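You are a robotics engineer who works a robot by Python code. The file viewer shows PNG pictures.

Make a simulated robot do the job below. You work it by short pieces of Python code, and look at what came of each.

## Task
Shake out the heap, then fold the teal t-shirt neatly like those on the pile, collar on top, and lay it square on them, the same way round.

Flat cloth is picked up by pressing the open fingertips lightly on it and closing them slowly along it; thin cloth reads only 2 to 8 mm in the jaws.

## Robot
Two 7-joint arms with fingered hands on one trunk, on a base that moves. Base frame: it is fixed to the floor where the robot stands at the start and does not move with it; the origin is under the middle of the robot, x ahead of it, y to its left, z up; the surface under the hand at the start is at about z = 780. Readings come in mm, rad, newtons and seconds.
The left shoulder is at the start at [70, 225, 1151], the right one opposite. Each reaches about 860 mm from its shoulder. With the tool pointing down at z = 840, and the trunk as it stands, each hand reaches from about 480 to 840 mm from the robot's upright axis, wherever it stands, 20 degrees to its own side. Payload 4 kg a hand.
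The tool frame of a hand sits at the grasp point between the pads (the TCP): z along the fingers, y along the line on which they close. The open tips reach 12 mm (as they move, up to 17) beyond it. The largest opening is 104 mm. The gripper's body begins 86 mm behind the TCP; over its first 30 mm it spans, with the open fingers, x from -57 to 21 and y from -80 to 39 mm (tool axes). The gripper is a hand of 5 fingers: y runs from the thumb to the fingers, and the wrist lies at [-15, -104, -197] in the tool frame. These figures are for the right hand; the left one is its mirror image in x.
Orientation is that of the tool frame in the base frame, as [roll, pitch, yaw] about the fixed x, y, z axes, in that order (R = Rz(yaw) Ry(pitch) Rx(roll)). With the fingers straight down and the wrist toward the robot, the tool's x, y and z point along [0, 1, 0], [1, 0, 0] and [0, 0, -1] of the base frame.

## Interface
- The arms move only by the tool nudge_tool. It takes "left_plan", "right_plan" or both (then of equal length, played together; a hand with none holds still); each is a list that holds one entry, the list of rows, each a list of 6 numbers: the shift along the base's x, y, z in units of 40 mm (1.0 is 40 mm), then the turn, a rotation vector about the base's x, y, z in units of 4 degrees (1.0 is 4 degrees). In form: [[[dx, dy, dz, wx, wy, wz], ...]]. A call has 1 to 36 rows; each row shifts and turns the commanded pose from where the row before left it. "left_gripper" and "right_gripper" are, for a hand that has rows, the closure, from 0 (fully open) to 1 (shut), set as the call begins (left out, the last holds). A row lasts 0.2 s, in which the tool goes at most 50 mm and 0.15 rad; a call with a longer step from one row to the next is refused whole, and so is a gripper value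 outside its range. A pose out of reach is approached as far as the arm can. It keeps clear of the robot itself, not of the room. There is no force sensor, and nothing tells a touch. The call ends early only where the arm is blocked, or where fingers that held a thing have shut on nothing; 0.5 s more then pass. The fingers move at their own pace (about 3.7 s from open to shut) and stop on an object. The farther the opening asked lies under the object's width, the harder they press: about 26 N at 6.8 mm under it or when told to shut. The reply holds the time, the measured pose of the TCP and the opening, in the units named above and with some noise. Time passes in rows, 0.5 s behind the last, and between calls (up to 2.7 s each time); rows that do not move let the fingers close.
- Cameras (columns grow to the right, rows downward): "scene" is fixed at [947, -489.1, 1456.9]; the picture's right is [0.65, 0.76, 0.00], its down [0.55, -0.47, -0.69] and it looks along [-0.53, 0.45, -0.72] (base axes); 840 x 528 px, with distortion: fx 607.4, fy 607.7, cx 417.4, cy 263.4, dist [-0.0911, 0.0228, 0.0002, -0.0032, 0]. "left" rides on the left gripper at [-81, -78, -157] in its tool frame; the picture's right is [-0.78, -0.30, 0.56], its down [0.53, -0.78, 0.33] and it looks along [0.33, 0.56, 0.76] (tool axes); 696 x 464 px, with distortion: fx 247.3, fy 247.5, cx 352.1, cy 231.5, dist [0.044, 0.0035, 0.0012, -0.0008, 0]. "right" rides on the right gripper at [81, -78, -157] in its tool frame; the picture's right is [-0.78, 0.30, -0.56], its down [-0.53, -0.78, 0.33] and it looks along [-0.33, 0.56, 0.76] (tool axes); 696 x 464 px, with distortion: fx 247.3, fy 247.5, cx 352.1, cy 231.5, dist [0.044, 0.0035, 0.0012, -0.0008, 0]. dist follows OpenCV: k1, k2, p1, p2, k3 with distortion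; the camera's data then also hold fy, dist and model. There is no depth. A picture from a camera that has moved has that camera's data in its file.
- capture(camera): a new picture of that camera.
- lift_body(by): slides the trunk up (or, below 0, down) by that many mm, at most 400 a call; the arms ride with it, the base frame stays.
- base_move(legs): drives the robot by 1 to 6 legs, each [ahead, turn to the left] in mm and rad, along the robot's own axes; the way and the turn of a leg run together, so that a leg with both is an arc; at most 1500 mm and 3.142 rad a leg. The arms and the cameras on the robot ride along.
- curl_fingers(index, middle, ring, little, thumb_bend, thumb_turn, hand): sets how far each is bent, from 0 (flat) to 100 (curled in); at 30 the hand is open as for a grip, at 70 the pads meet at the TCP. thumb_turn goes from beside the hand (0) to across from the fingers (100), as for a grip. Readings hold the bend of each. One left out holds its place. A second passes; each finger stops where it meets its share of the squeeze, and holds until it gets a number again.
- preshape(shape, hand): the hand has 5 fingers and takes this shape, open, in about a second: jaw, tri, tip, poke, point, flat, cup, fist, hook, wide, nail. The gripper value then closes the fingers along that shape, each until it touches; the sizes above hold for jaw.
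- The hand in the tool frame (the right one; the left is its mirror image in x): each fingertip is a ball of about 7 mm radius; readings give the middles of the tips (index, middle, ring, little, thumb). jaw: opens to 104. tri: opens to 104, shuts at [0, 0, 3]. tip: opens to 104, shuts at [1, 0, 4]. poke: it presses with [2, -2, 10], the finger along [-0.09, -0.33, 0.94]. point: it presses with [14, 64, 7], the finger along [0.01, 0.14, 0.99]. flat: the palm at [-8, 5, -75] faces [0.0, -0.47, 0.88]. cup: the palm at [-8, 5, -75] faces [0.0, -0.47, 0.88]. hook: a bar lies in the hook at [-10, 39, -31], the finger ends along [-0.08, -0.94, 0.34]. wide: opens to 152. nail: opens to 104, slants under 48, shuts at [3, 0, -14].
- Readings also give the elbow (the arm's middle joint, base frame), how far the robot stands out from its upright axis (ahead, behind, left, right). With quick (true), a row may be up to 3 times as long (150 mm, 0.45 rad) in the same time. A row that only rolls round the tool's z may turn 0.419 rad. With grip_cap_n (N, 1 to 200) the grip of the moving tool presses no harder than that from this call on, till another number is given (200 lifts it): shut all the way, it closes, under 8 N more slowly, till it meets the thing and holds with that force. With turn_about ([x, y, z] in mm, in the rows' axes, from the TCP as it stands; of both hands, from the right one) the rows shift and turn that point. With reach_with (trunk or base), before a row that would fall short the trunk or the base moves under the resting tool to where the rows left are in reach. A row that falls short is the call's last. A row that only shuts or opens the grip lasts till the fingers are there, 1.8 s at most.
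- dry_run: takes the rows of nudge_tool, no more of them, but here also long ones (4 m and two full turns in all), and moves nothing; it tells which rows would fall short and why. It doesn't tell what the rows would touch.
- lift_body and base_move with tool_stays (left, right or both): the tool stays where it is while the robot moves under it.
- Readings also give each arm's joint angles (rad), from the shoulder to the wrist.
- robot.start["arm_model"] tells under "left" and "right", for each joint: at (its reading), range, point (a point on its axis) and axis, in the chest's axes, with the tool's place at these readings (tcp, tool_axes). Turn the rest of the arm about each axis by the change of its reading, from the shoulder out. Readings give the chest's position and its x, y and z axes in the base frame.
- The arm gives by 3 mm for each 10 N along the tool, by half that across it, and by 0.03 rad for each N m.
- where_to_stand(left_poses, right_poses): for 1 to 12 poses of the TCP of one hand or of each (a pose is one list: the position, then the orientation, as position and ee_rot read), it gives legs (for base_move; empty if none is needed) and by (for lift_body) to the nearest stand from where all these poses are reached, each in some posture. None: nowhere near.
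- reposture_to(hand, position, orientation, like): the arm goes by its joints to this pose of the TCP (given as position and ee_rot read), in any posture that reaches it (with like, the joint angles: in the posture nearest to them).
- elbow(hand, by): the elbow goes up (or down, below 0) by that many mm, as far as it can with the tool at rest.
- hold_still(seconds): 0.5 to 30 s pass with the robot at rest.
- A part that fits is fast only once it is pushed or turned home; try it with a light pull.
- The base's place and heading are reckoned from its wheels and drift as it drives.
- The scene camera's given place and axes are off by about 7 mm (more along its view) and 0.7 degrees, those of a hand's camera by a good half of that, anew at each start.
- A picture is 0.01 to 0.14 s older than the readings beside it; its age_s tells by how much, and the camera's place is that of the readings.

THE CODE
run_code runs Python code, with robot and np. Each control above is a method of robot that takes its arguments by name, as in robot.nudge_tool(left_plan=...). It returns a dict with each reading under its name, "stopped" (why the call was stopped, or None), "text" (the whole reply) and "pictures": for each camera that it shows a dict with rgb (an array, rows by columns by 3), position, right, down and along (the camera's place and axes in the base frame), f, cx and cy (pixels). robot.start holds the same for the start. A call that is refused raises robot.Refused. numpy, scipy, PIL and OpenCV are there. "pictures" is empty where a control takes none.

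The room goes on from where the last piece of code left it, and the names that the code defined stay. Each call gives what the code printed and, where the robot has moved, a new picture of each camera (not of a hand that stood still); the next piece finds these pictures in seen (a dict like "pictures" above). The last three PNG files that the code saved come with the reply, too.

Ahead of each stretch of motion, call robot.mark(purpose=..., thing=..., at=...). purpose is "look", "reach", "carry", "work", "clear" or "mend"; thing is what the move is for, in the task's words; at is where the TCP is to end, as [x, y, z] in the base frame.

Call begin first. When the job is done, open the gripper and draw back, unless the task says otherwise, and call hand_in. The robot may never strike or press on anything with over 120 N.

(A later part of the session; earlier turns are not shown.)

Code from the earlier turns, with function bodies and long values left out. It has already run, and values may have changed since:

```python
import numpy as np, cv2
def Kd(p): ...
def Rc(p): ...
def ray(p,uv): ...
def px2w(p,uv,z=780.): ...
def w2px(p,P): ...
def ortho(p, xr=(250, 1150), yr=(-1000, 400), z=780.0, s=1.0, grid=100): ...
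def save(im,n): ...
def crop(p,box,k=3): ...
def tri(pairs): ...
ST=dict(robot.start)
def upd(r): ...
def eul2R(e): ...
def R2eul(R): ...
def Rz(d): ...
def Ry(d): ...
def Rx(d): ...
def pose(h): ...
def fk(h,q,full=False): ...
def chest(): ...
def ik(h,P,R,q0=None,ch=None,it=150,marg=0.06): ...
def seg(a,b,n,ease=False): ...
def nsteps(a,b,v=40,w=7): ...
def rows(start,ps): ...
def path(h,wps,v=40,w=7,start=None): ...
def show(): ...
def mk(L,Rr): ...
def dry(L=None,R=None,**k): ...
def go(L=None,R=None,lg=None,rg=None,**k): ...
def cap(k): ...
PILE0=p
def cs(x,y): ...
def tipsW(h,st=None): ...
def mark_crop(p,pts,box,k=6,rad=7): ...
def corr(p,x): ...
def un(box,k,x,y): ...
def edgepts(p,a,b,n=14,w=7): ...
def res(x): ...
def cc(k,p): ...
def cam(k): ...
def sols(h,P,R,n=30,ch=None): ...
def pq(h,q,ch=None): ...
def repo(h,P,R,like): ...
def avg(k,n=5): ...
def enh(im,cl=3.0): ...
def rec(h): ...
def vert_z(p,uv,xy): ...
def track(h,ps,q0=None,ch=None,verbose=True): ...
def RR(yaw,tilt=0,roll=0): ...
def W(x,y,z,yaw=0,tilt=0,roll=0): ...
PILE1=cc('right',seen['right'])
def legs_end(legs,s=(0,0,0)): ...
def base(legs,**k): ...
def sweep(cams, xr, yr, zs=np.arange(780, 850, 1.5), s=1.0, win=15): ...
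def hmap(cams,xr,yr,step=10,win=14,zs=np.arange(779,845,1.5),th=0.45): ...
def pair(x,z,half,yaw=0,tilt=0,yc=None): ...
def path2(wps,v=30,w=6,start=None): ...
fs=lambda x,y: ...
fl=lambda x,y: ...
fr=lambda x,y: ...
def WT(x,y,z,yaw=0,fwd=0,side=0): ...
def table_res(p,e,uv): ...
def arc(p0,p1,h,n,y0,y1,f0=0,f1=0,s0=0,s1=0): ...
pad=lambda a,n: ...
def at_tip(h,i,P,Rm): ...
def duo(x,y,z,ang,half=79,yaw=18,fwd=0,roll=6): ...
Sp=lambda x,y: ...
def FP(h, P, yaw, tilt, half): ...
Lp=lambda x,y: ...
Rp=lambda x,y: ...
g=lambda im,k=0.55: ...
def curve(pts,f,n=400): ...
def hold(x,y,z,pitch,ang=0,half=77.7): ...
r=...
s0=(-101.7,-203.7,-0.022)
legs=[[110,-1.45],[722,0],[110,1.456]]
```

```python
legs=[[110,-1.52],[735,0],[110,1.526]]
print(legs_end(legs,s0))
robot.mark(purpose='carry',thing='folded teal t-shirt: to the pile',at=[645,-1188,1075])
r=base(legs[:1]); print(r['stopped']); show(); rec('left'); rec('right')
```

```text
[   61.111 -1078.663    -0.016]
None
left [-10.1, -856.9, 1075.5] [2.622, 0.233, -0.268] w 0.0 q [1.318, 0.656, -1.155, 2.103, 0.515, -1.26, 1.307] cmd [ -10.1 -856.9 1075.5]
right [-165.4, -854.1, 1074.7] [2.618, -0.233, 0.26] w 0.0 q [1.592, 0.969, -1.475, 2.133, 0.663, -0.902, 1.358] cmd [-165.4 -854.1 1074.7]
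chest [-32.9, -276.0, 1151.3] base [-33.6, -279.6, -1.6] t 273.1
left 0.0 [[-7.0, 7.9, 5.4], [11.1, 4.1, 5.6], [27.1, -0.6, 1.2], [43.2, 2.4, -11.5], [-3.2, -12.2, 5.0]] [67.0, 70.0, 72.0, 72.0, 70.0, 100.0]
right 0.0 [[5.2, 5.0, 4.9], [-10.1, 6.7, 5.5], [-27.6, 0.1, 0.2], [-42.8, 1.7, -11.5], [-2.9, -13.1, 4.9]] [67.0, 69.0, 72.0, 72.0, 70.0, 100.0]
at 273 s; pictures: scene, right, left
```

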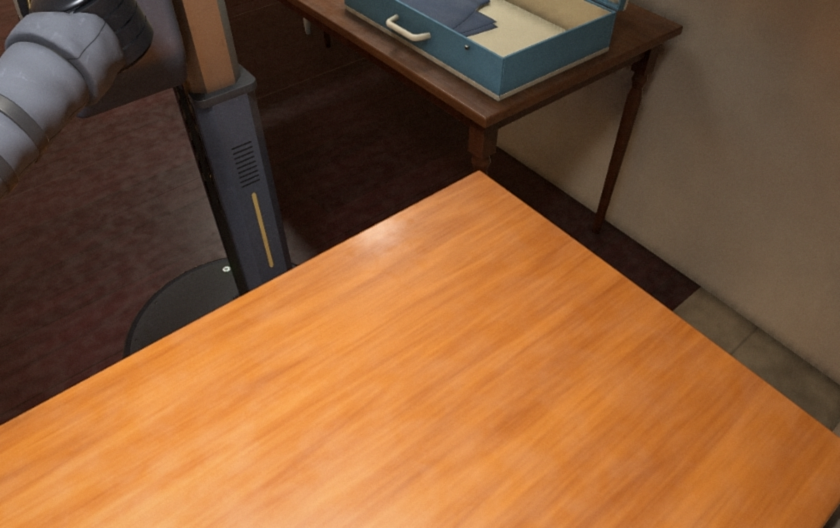

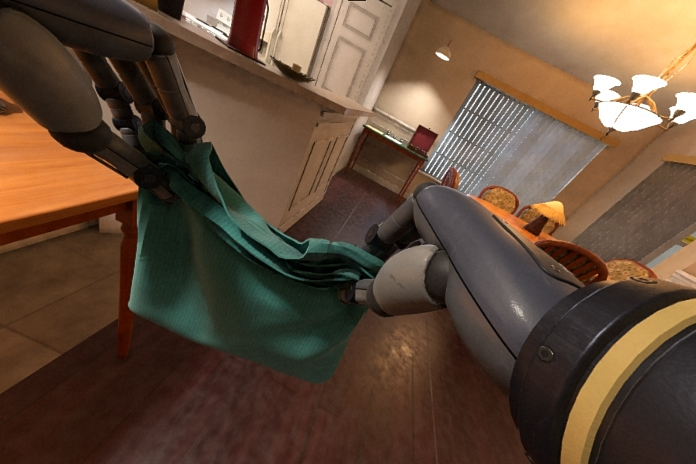

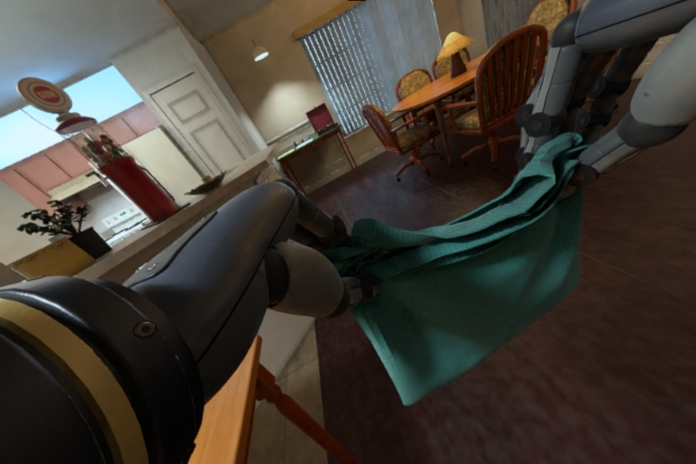

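```python
pl=cam('left'); pr=cam('right')
print('counter corner',np.round(px2w(pr,[(283,232),(325,199),(75,238)],0))); print('chair',np.round(px2w(pl,[(492,170),(400,180)],0))); print('leg',np.round(px2w(pr,[(123,357)],0)))
s0=tuple(ST['robot x, y, heading'])
for legs in ([[10,0.06],[705,0],[110,1.524]],[[715,0.1],[110,1.484]],[[718,0.06],[110,1.524]]):
    print(legs_end(legs,s0))
```

```text
counter corner [[  343. -2418.     0.]
 [  309. -3449.     0.]
 [ 1023. -1538.     0.]]
chair [[-1460. -2746.     0.]
 [ -883. -3651.     0.]]
leg [[  379. -1200.     0.]]
[   59.106 -1064.212    -0.016]
[   54.015 -1063.019    -0.016]
[   37.962 -1067.44     -0.016]
at 274 s; pictures: none, as the robot has not moved
```

```python
legs=[[722,0.1],[110,1.484]]
print(legs_end(legs,s0))
r=base(legs); print(r['stopped']); show(); rec('left'); rec('right')
```

```text
[   54.161 -1070.015    -0.016]
None
left [632.0, -1093.9, 1075.4] [2.623, 0.235, 1.235] w 0.0 q [1.316, 0.656, -1.154, 2.101, 0.518, -1.257, 1.304] cmd [  632.  -1093.9  1075.4]
right [619.3, -1248.5, 1074.3] [2.618, -0.233, 1.764] w 0.0 q [1.59, 0.967, -1.473, 2.133, 0.661, -0.902, 1.358] cmd [  619.3 -1248.5  1074.3]
chest [51.1, -1077.9, 1151.3] base [50.1, -1081.7, -0.1] t 281.5
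left 0.0 [[-7.0, 7.9, 5.4], [10.4, 5.1, 6.7], [27.1, -0.6, 1.2], [43.2, 2.4, -11.5], [0.5, -11.5, 4.8]] [68.0, 69.0, 72.0, 72.0, 70.0, 100.0]
right 0.0 [[5.2, 5.0, 4.9], [-10.0, 3.7, 5.9], [-27.6, 0.1, 0.2], [-42.8, 1.7, -11.5], [0.2, -13.7, 5.3]] [67.0, 70.0, 72.0, 72.0, 70.0, 100.0]
at 282 s; pictures: scene, right, left
```

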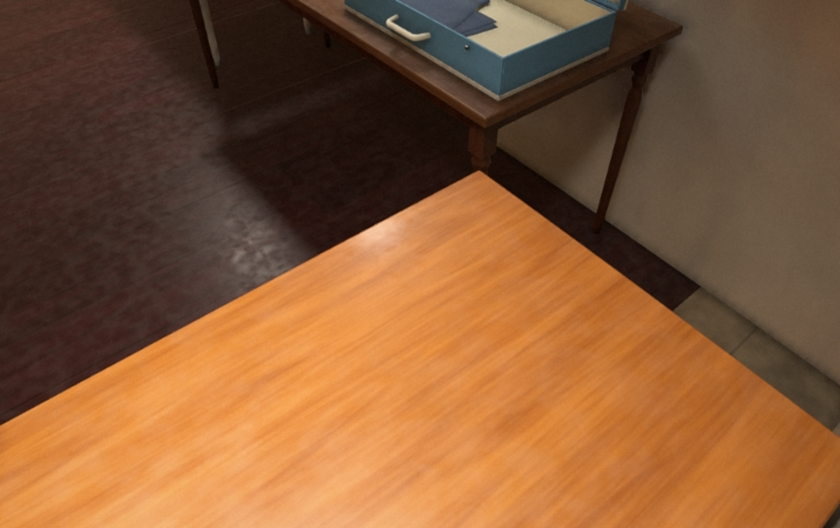

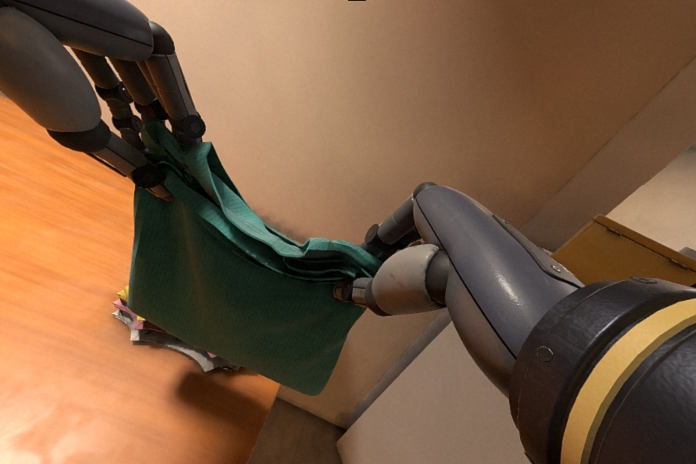

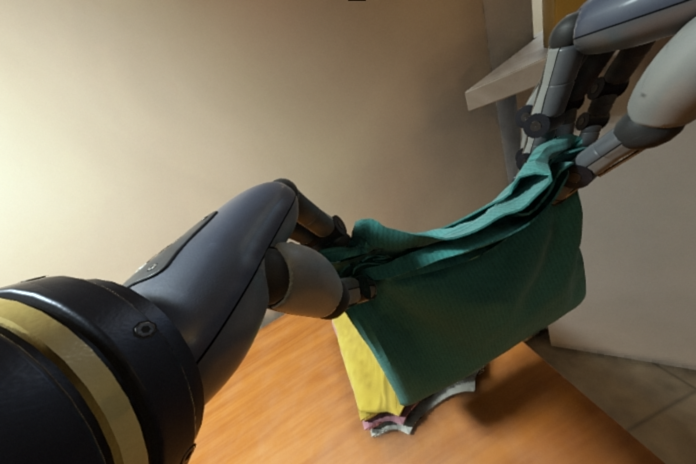

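```python
pl=avg('left',4); pr=avg('right',4); PL_A,PR_A=pl,pr
save(g(crop(pl,(320,290,520,450),6),0.7),'l.png'); save(g(crop(pr,(95,260,335,410),5),0.7),'r.png')
print(pl['position'],pr['position'])
for k,(a,b) in {'packL':((403,404),(129,308)),'packR':((584,298),(318,394))}.items():
    X,e=tri([(pl,a),(pr,b)]); print(k,np.round(X),e)
```

```text
[  480.30606605 -1095.33719645  1187.42784592] [  461.79663814 -1220.71783231  1188.90025856]
packL [  634. -1066.   903.] [array([0.8, 1.9]), array([ 1.6, -1.4])]
packR [  627. -1286.   905.] [array([-0.3, -0.3]), array([-0.1,  0.3])]
at 282 s; pictures: l.png, r.png
```

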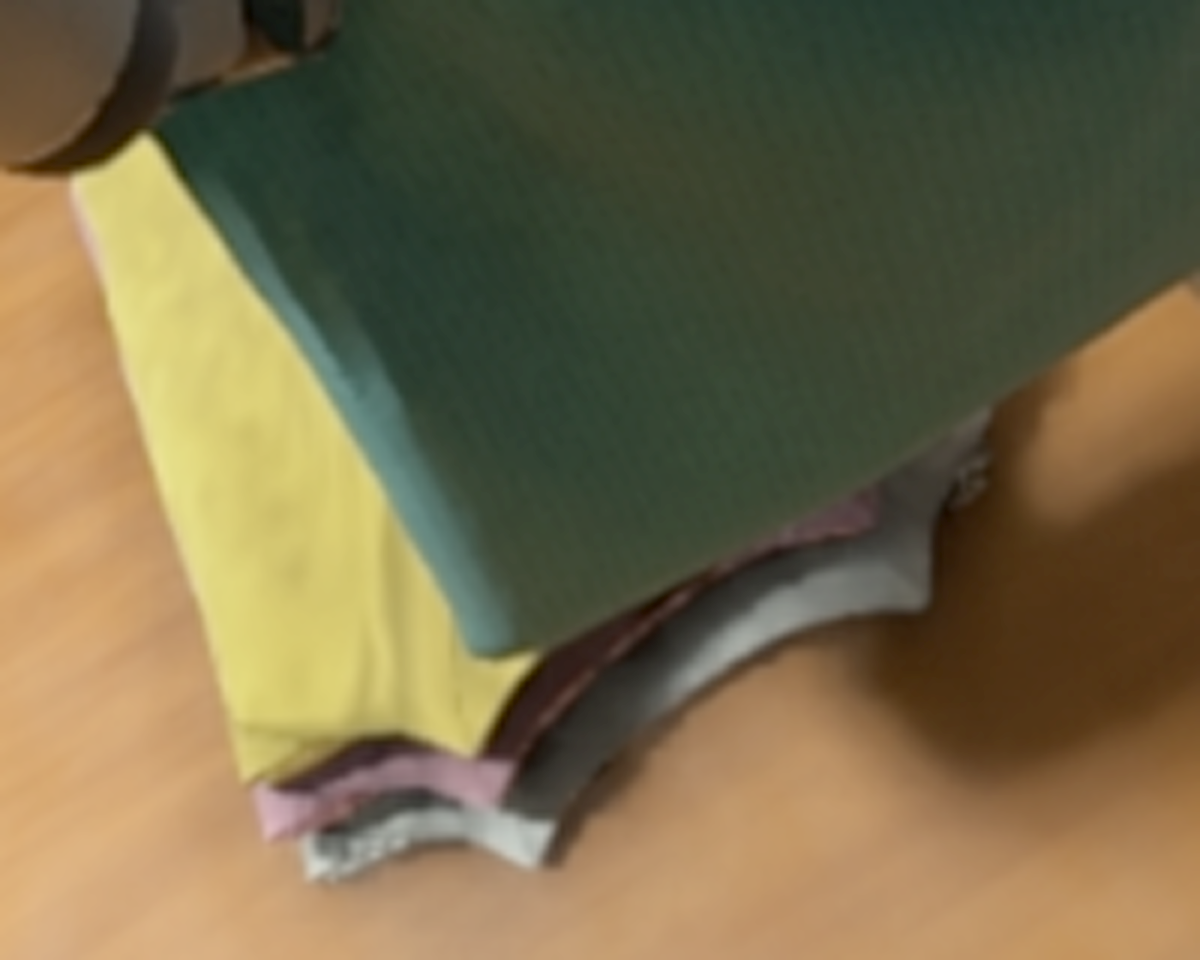

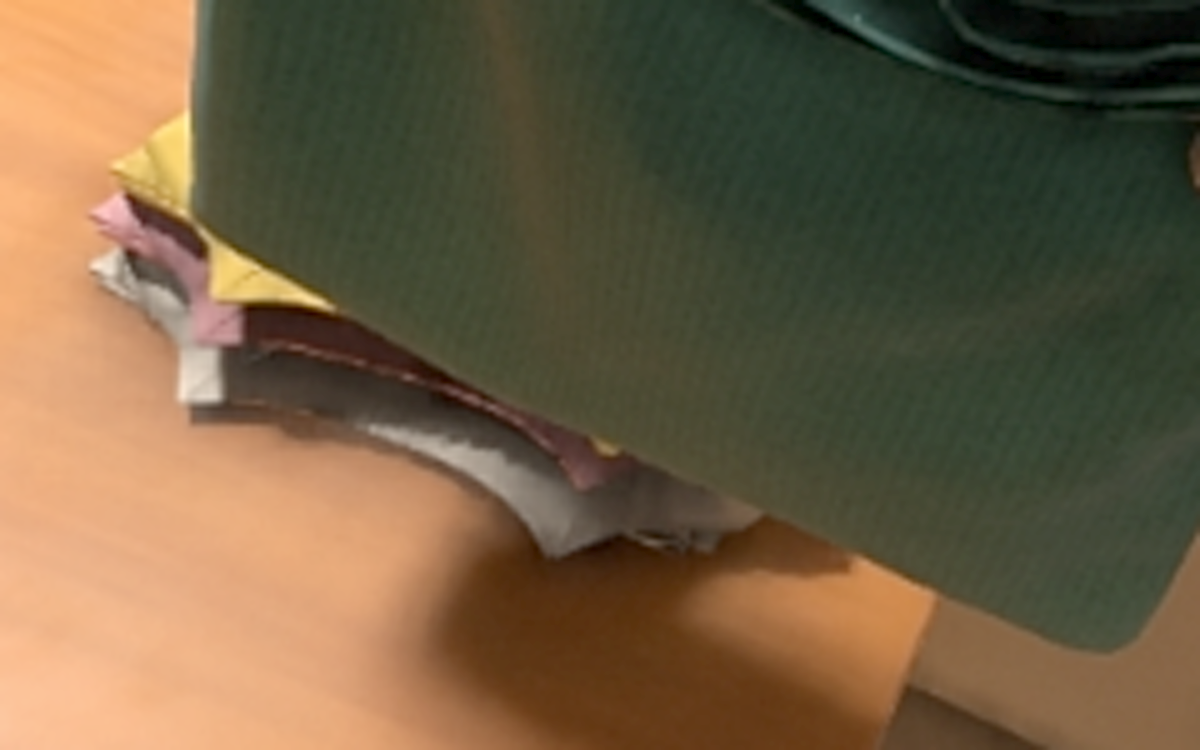

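```python
Lp=lambda x,y:(320+(x+.5)/6-.5,290+(y+.5)/6-.5); Rp=lambda x,y:(95+(x+.5)/5-.5,260+(y+.5)/5-.5)
for k,(a,b) in {'yel shL':((243,783),(110,168)),'yel neckL':((478,755),(212,300)),'pink shL':((268,838),(88,214)),'pink neckL':((500,805),(238,343)),'grey neckL':((543,866),(222,402)),'grey shL':((308,878),(90,266)),'grey neckR':((926,608),(552,558)),'pink neckR':((873,528),(582,490))}.items():
    X,e=tri([(pl,Lp(*a)),(pr,Rp(*b))]); print(k,np.round(X),e)
print('yellow left edge',np.round(px2w(pl,[Lp(72,180),Lp(130,400),Lp(200,600),Lp(243,783)],832)))
print('table right edge',np.round(px2w(pr,[Rp(935,595),Rp(875,745),(247,462)],783)),np.round(px2w(pl,[(526,343),(662,462)],783)))
```

```text
yel shL [ 690. -996.  827.] [array([0.2, 0.8]), array([ 0.6, -0.5])]
yel neckL [  664. -1048.   835.] [array([0.2, 0.6]), array([ 0.5, -0.4])]
pink shL [ 687. -993.  809.] [array([0.3, 0.8]), array([ 0.7, -0.6])]
pink neckL [  678. -1043.   793.] [array([-0.5, -1.5]), array([-1.2,  1.1])]
grey neckL [  674. -1043.   771.] [array([-0.6, -1.6]), array([-1.3,  1.2])]
grey shL [ 688. -993.  786.] [array([0.2, 0.8]), array([ 0.7, -0.5])]
grey neckR [  663. -1149.   788.] [array([0.2, 0.4]), array([ 0.3, -0.4])]
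pink neckR [  672. -1148.   807.] [array([0.4, 0.8]), array([ 0.5, -0.7])]
yellow left edge [[  882.  -999.   832.]
 [  791.  -997.   832.]
 [  729. -1000.   832.]
 [  688.  -997.   832.]]
table right edge [[  697. -1252.   783.]
 [  655. -1253.   783.]
 [  598. -1253.   783.]] [[  680. -1253.   783.]
 [  547. -1249.   783.]]
at 282 s; pictures: none, as the robot has not moved
```

```python
wps=[hold(740,-1122,1075,38,-2.5),hold(830,-1100,1068,34,-1),hold(888,-1095,1056,30,-1)]
L,R=path2(wps,v=22,w=4)
# ease out
L=L[:-1]+seg(L[-2],L[-1],2); R=R[:-1]+seg(R[-2],R[-1],2)
d=robot.dry_run(**mk(L,R)); print(len(L),d['text'][:300])
track('left',L); track('right',R)
if d['text'].startswith('every'):
    robot.mark(purpose='carry',thing='folded teal t-shirt: over the pile',at=[885,-1173,1056])
    r=go(L,R); show(); rec('left'); rec('right')
```

```text
15 every row is in reach
left fingertips at the last pose, as now bent (base frame): [[897.0, -1026.0, 1058.0], [901.0, -1010.0, 1053.0], [899.0, -992.0, 1050.0], [898.0, -974.0, 1059.0], [884.0, -1018.0, 1044.0]]
right fingertips at the last pose, as now bent (base frame): [[890.0, -1166.0, 1057.0], [
14 [  891. -1017.  1056.] 0 0 [ 1.27  0.46 -1.05  1.12  0.55 -0.5   0.78] marg 0.86 j 2 elbow [ 414. -721. 1072.]
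14 [  885. -1173.  1056.] 0 0 [ 1.37  0.21 -1.17  0.88  0.7  -0.38  0.67] marg 0.61 j 2 elbow [  443. -1355.  1095.]
left [889.9, -1017.9, 1056.3] [2.42, 0.17, 1.252] w 0.0 q [1.335, 0.489, -1.175, 1.126, 0.538, -0.476, 0.901] cmd [  890.7 -1017.3  1056. ]
right [884.7, -1172.0, 1056.1] [2.42, -0.173, 1.859] w 0.0 q [1.536, 0.244, -1.567, 0.88, 0.67, -0.276, 1.079] cmd [  885.3 -1172.7  1056. ]
chest [50.7, -1078.1, 1151.0] base [50.1, -1081.7, -0.1] t 285.4
left 0.0 [[-7.5, 8.0, 5.6], [10.6, 4.3, 6.8], [27.1, -0.6, 1.2], [43.2, 2.4, -11.5], [-1.4, -11.5, 4.6]] [65.0, 68.0, 72.0, 72.0, 70.0, 100.0]
right 0.0 [[6.8, 6.7, 5.2], [-11.6, 4.6, 4.9], [-27.6, 0.1, 0.2], [-42.8, 1.7, -11.5], [0.8, -13.1, 4.7]] [66.0, 70.0, 72.0, 72.0, 70.0, 100.0]
at 285 s; pictures: scene, right, left
```

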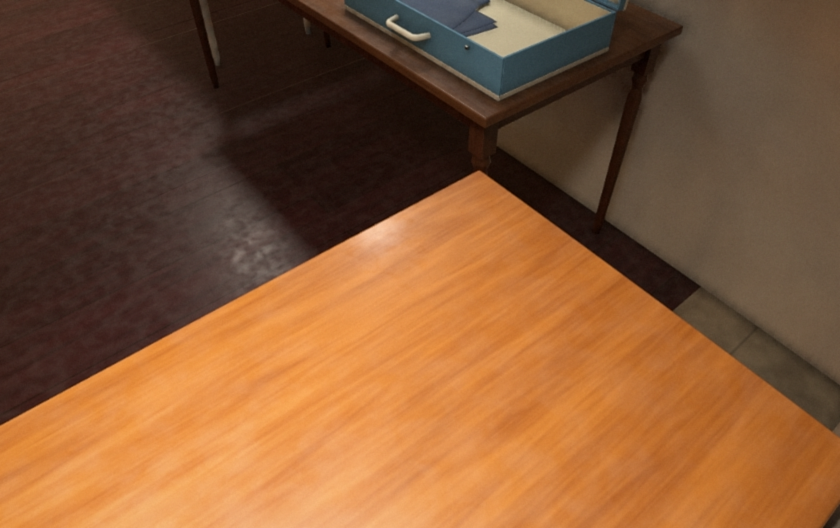

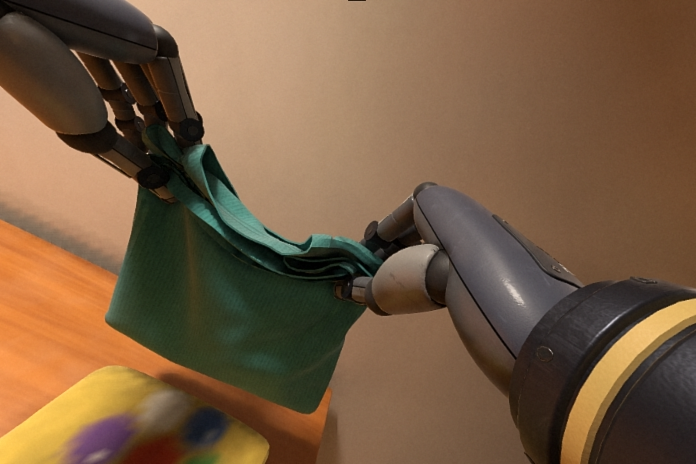

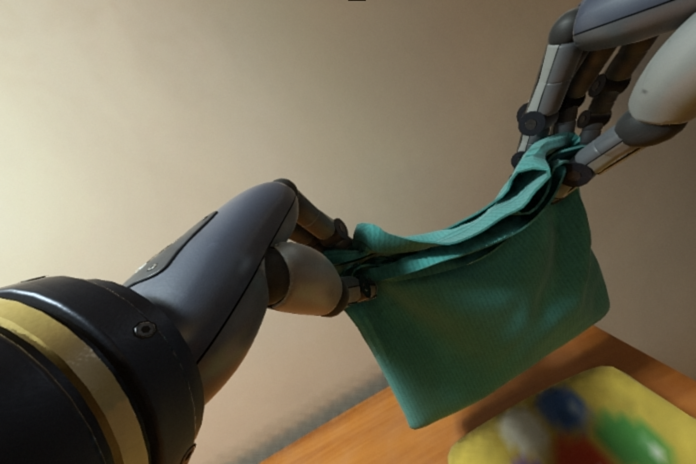

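```python
pl=avg('left',5); pr=avg('right',5); PL_B,PR_B=pl,pr
save(g(crop(pl,(380,290,696,464),4),0.7),'l.png'); save(g(crop(pr,(0,290,340,464),3.5),0.7),'r.png')
o=np.hstack([g(ortho(p,(760,980),(-1250,-950),z=830,s=2,grid=20),0.7) for p in (pl,pr)]); save(o,'o.png')
print(pl['position'],pr['position'])
```

```text
[  719.26867162 -1027.67886379  1134.15177548] [  706.5054651  -1152.13552692  1135.81087452]
at 286 s; pictures: l.png, r.png, o.png
```

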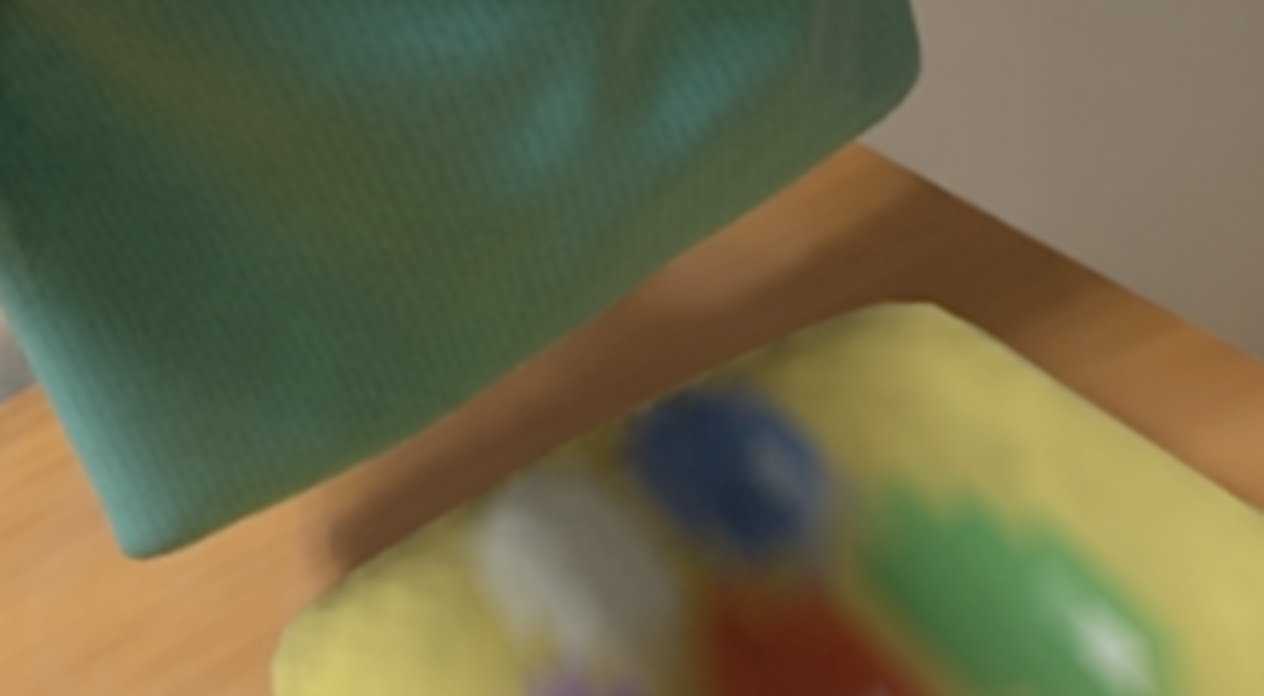

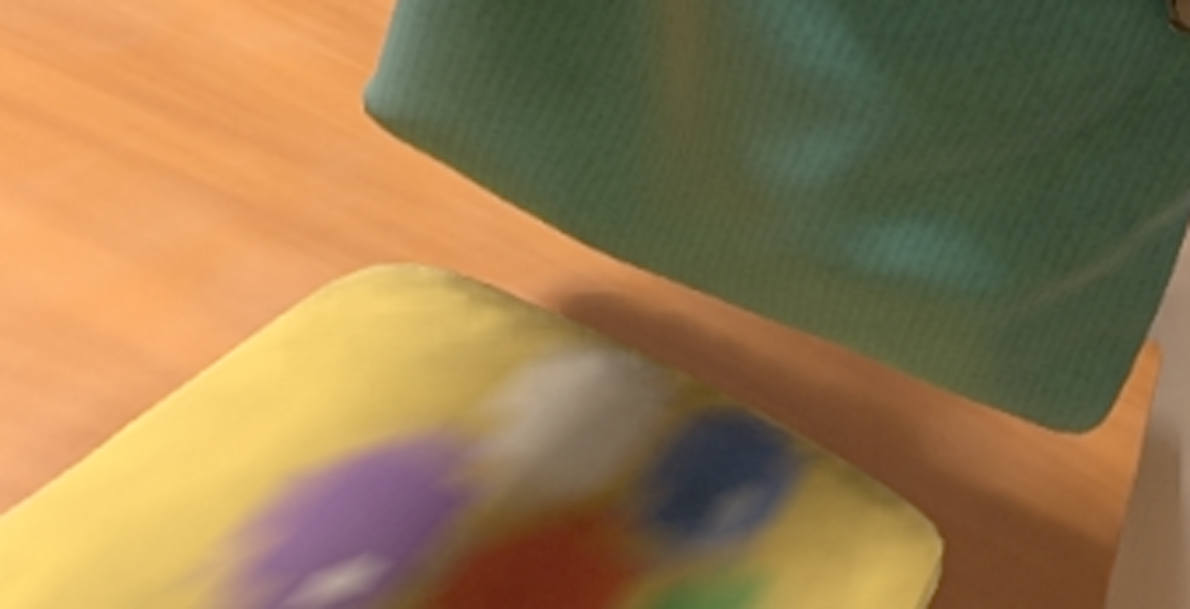

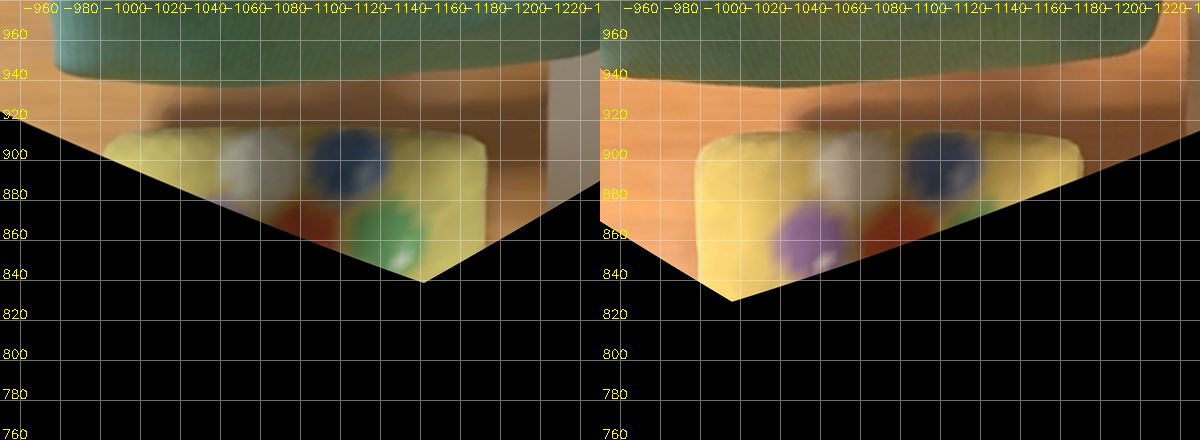

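```python
for k,(a,b) in {'packL':((413,428.5),(105,320)),'packR':((608.5,311),(312,412.5)),'pileL':((452,450),(108,366)),'pileR':((610,366),(268,443))}.items():
    X,e=tri([(pl,a),(pr,b)]); print(k,np.round(X),e)
```

```text
packL [ 902. -989.  888.] [array([0.4, 0.9]), array([ 0.8, -0.6])]
packR [  914. -1212.   884.] [array([-0.6, -0.6]), array([-0.3,  0.6])]
pileL [  896. -1011.   848.] [array([1.1, 2.4]), array([ 2. , -1.8])]
pileR [  903. -1186.   838.] [array([0.1, 0.1]), array([ 0. , -0.1])]
at 286 s; pictures: none, as the robot has not moved
```

```python
pts=[(891,1044,30),(893,1029,30),(891,1015,30),(881,1003,30),(864,991,29),(843,976,28),(821,957,27)]
wp=[hold(x,-1092,z,p,-1) for x,z,p in pts]
L=[w[0] for w in wp];R=[w[1] for w in wp]
d=robot.dry_run(**mk(L,R)); print(d['text'][:30])
robot.mark(purpose='carry',thing='folded teal t-shirt: lay it on the pile',at=[720,-1172,862])
r=go(L,R); show(); rec('left'); rec('right')
pl=avg('left',4); pr=avg('right',4)
save(g(crop(pl,(330,130,696,464),3),0.7),'l.png'); save(g(crop(pr,(0,130,390,464),3),0.7),'r.png')
```

```text
every row is in reach
left fin
left [823.5, -1014.3, 956.9] [2.365, 0.158, 1.241] w 0.0 q [0.941, 0.569, -0.962, 1.435, 0.044, -0.494, 1.138] cmd [  823.7 -1014.3   957. ]
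right [818.0, -1170.2, 957.4] [2.362, -0.154, 1.863] w 0.0 q [1.105, 0.377, -1.185, 1.26, -0.002, -0.422, 1.276] cmd [  818.3 -1169.7   957. ]
chest [50.8, -1078.0, 1150.5] base [50.1, -1081.7, -0.1] t 287.8
left 0.0 [[-7.5, 8.0, 5.6], [10.6, 4.3, 6.8], [27.1, -0.6, 1.2], [43.2, 2.4, -11.5], [-1.4, -11.5, 4.6]] [65.0, 69.0, 72.0, 72.0, 70.0, 100.0]
right 0.0 [[6.8, 6.7, 5.2], [-11.6, 4.6, 4.9], [-27.6, 0.1, 0.2], [-42.8, 1.7, -11.5], [0.8, -13.1, 4.7]] [66.0, 70.0, 72.0, 72.0, 70.0, 100.0]
at 288 s; pictures: scene, right, left, l.png, r.png
```

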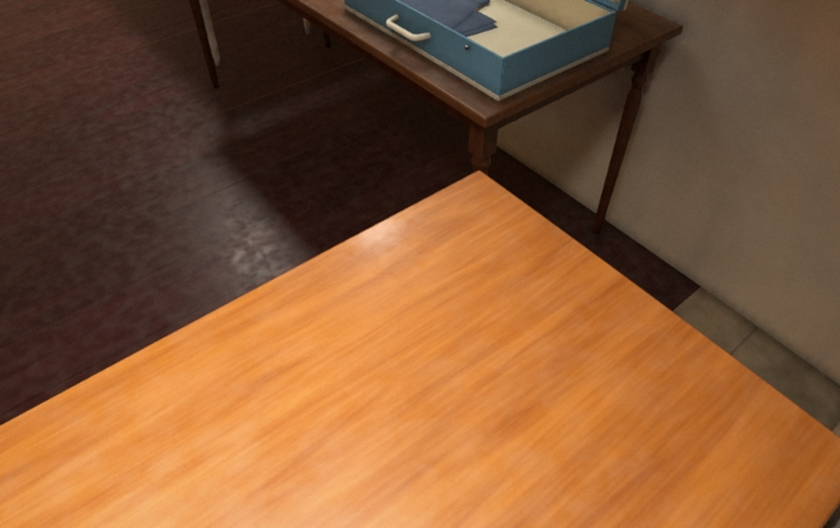

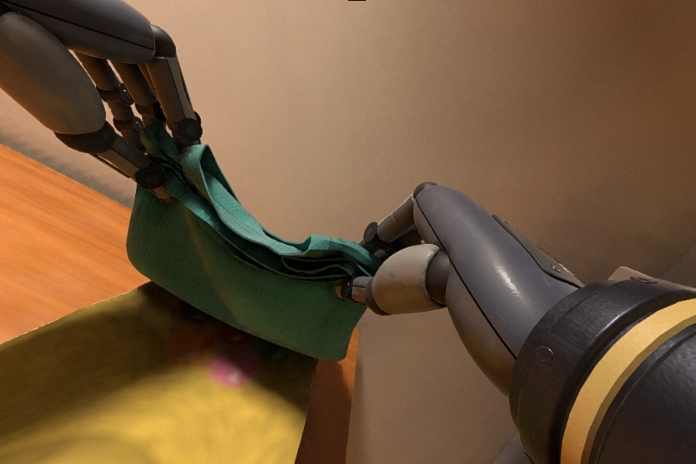

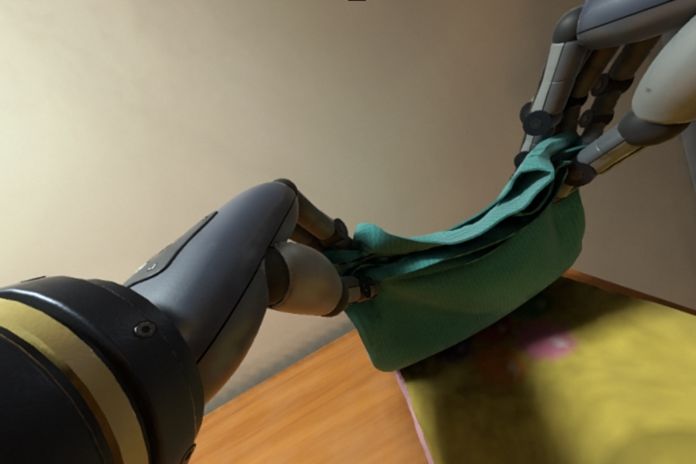

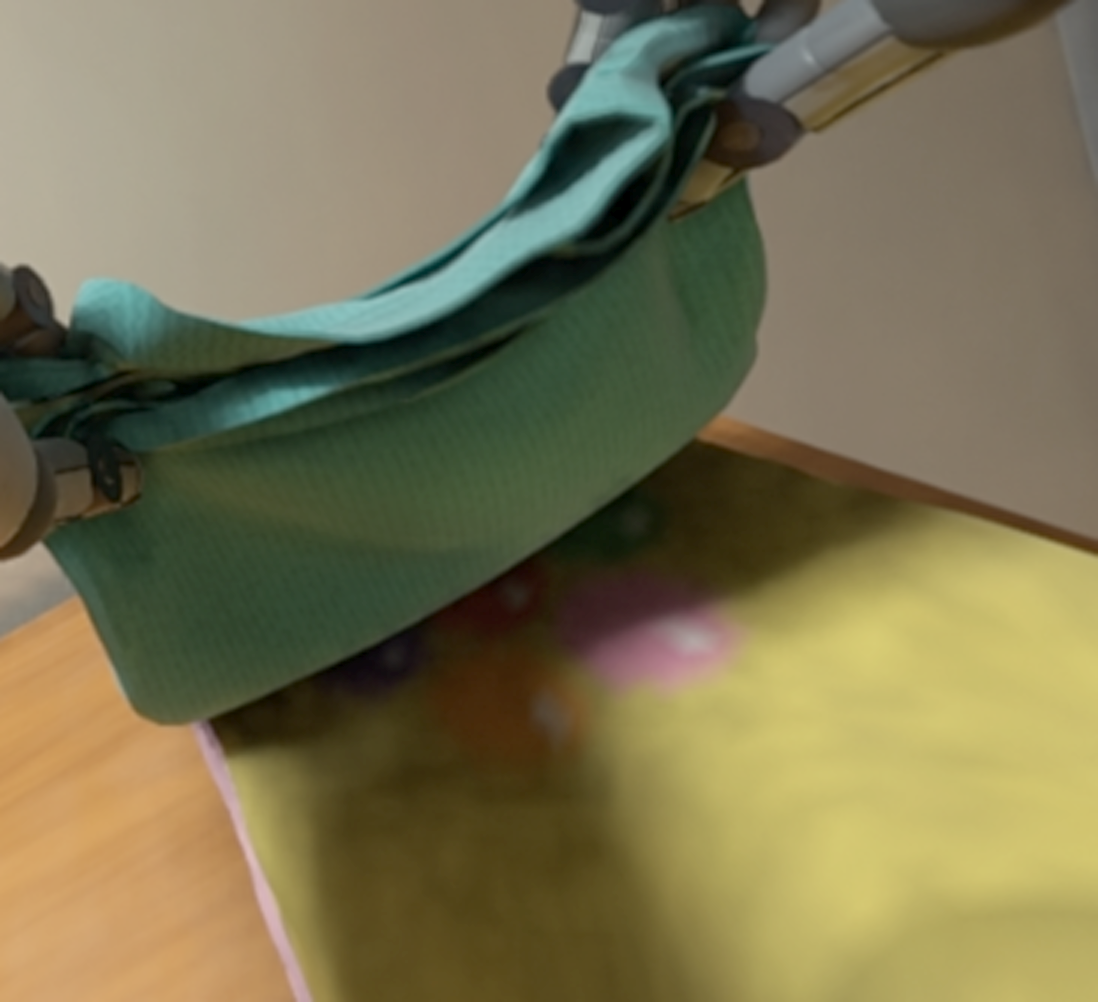

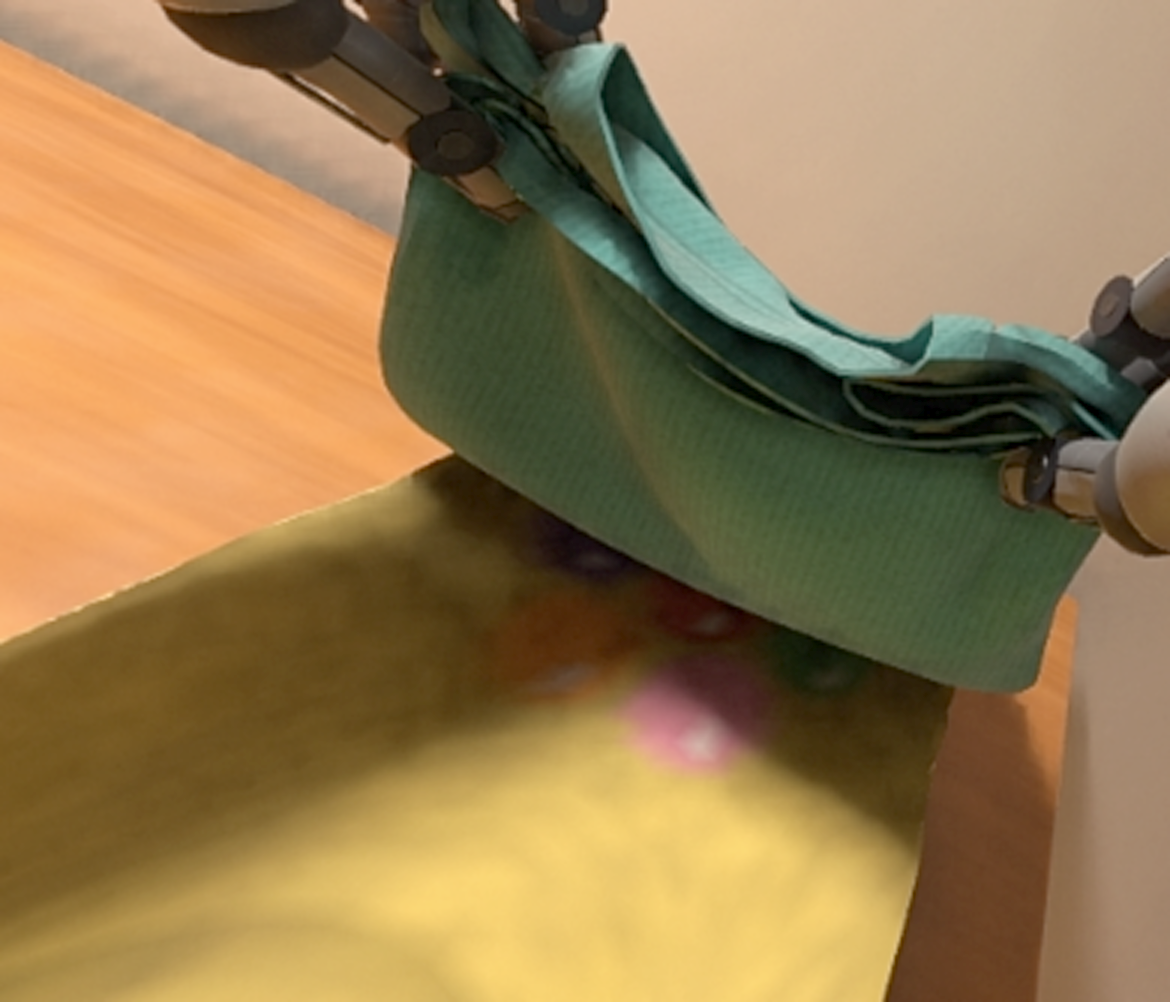

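```python
Lp=lambda x,y:(330+(x+.5)/3-.5,130+(y+.5)/3-.5); Rp=lambda x,y:((x+.5)/3-.5,130+(y+.5)/3-.5)
for k,(a,b) in {'pink':((688,635),(702,738)),'orange':((548,715),(565,678)),'red':((515,594),(712,622)),'green':((636,520),(826,678)),'purple':((395,655),(590,562)),'packL':((150,715),(392,385)),'packR':((750,365),(1025,690))}.items():
    X,e=tri([(pl,Lp(*a)),(pr,Rp(*b))]); print(k,np.round(X),e)
o=np.hstack([g(ortho(p,(660,940),(-1250,-950),z=831,s=2,grid=20),0.6) for p in (pl,pr)]); save(o,'o.png')
```

```text
pink [  809. -1125.   837.] [array([0.8, 0.9]), array([ 0.6, -0.9])]
orange [  810. -1084.   834.] [array([1.1, 1.5]), array([ 1.1, -1.3])]
red [  847. -1105.   835.] [array([0.3, 0.4]), array([ 0.3, -0.4])]
green [  844. -1147.   840.] [array([0.9, 1.1]), array([ 0.7, -1.1])]
purple [  845. -1063.   838.] [array([0.9, 1.4]), array([ 1.1, -1.2])]
packL [ 842. -990.  865.] [array([0.4, 1.1]), array([ 0.9, -0.8])]
packR [  859. -1208.   857.] [array([0.2, 0.2]), array([ 0.1, -0.2])]
at 288 s; pictures: o.png
```

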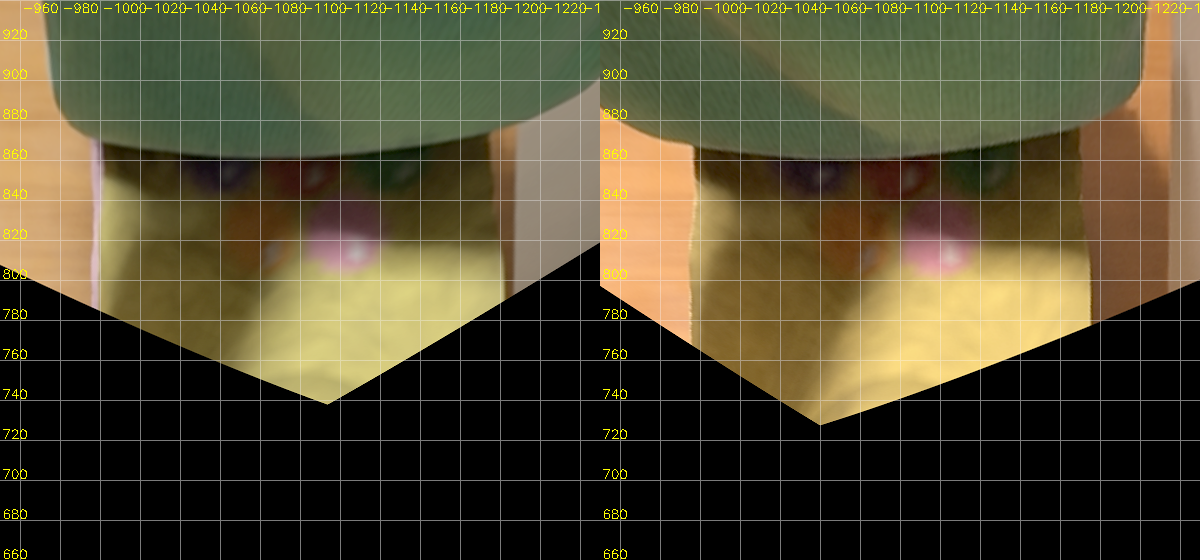

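```python
pts=[(798,938,26),(776,917,25),(756,898,24),(740,883,23),(729,873,22),(723,867,22)]
wp=[hold(x,-1092.3-0.3*i,z,p,-1) for i,(x,z,p) in enumerate(pts)]
L=[w[0] for w in wp];R=[w[1] for w in wp]
d=robot.dry_run(**mk(L,R)); print(d['text'][:600])
r=go(L,R); show(); rec('left'); rec('right')
pl=avg('left',4); pr=avg('right',4)
save(g(crop(pl,(300,100,696,430),3),0.7),'l.png'); save(g(crop(pr,(0,100,400,430),3),0.7),'r.png')
```

```text
every row is in reach
left fingertips at the last pose, as now bent (base frame): [[732.0, -1027.0, 870.0], [737.0, -1009.0, 865.0], [735.0, -991.0, 862.0], [733.0, -973.0, 871.0], [721.0, -1018.0, 855.0]]
right fingertips at the last pose, as now bent (base frame): [[725.0, -1161.0, 871.0], [730.0, -1180.0, 865.0], [728.0, -1198.0, 864.0], [726.0, -1215.0, 871.0], [714.0, -1170.0, 855.0]]
left [725.9, -1016.2, 867.6] [2.282, 0.129, 1.229] w 0.0 q [0.449, 0.536, -0.717, 1.681, -0.496, -0.452, 1.304] cmd [  725.7 -1016.1   867. ]
right [719.6, -1171.4, 867.2] [2.285, -0.131, 1.876] w 0.0 q [0.618, 0.428, -0.923, 1.553, -0.513, -0.415, 1.377] cmd [  720.3 -1171.5   867. ]
chest [50.9, -1078.1, 1151.7] base [50.1, -1081.7, -0.1] t 289.9
left 0.0 [[-5.8, 8.1, 5.7], [11.3, 6.3, 7.5], [27.1, -0.6, 1.2], [43.2, 2.4, -11.5], [0.6, -11.1, 4.4]] [65.0, 68.0, 72.0, 72.0, 70.0, 100.0]
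right 0.0 [[4.7, 7.6, 4.8], [-13.2, 5.2, 5.9], [-27.6, 0.1, 0.2], [-42.8, 1.7, -11.5], [0.2, -13.0, 5.2]] [65.0, 69.0, 72.0, 72.0, 70.0, 100.0]
at 290 s; pictures: scene, right, left, l.png, r.png
```

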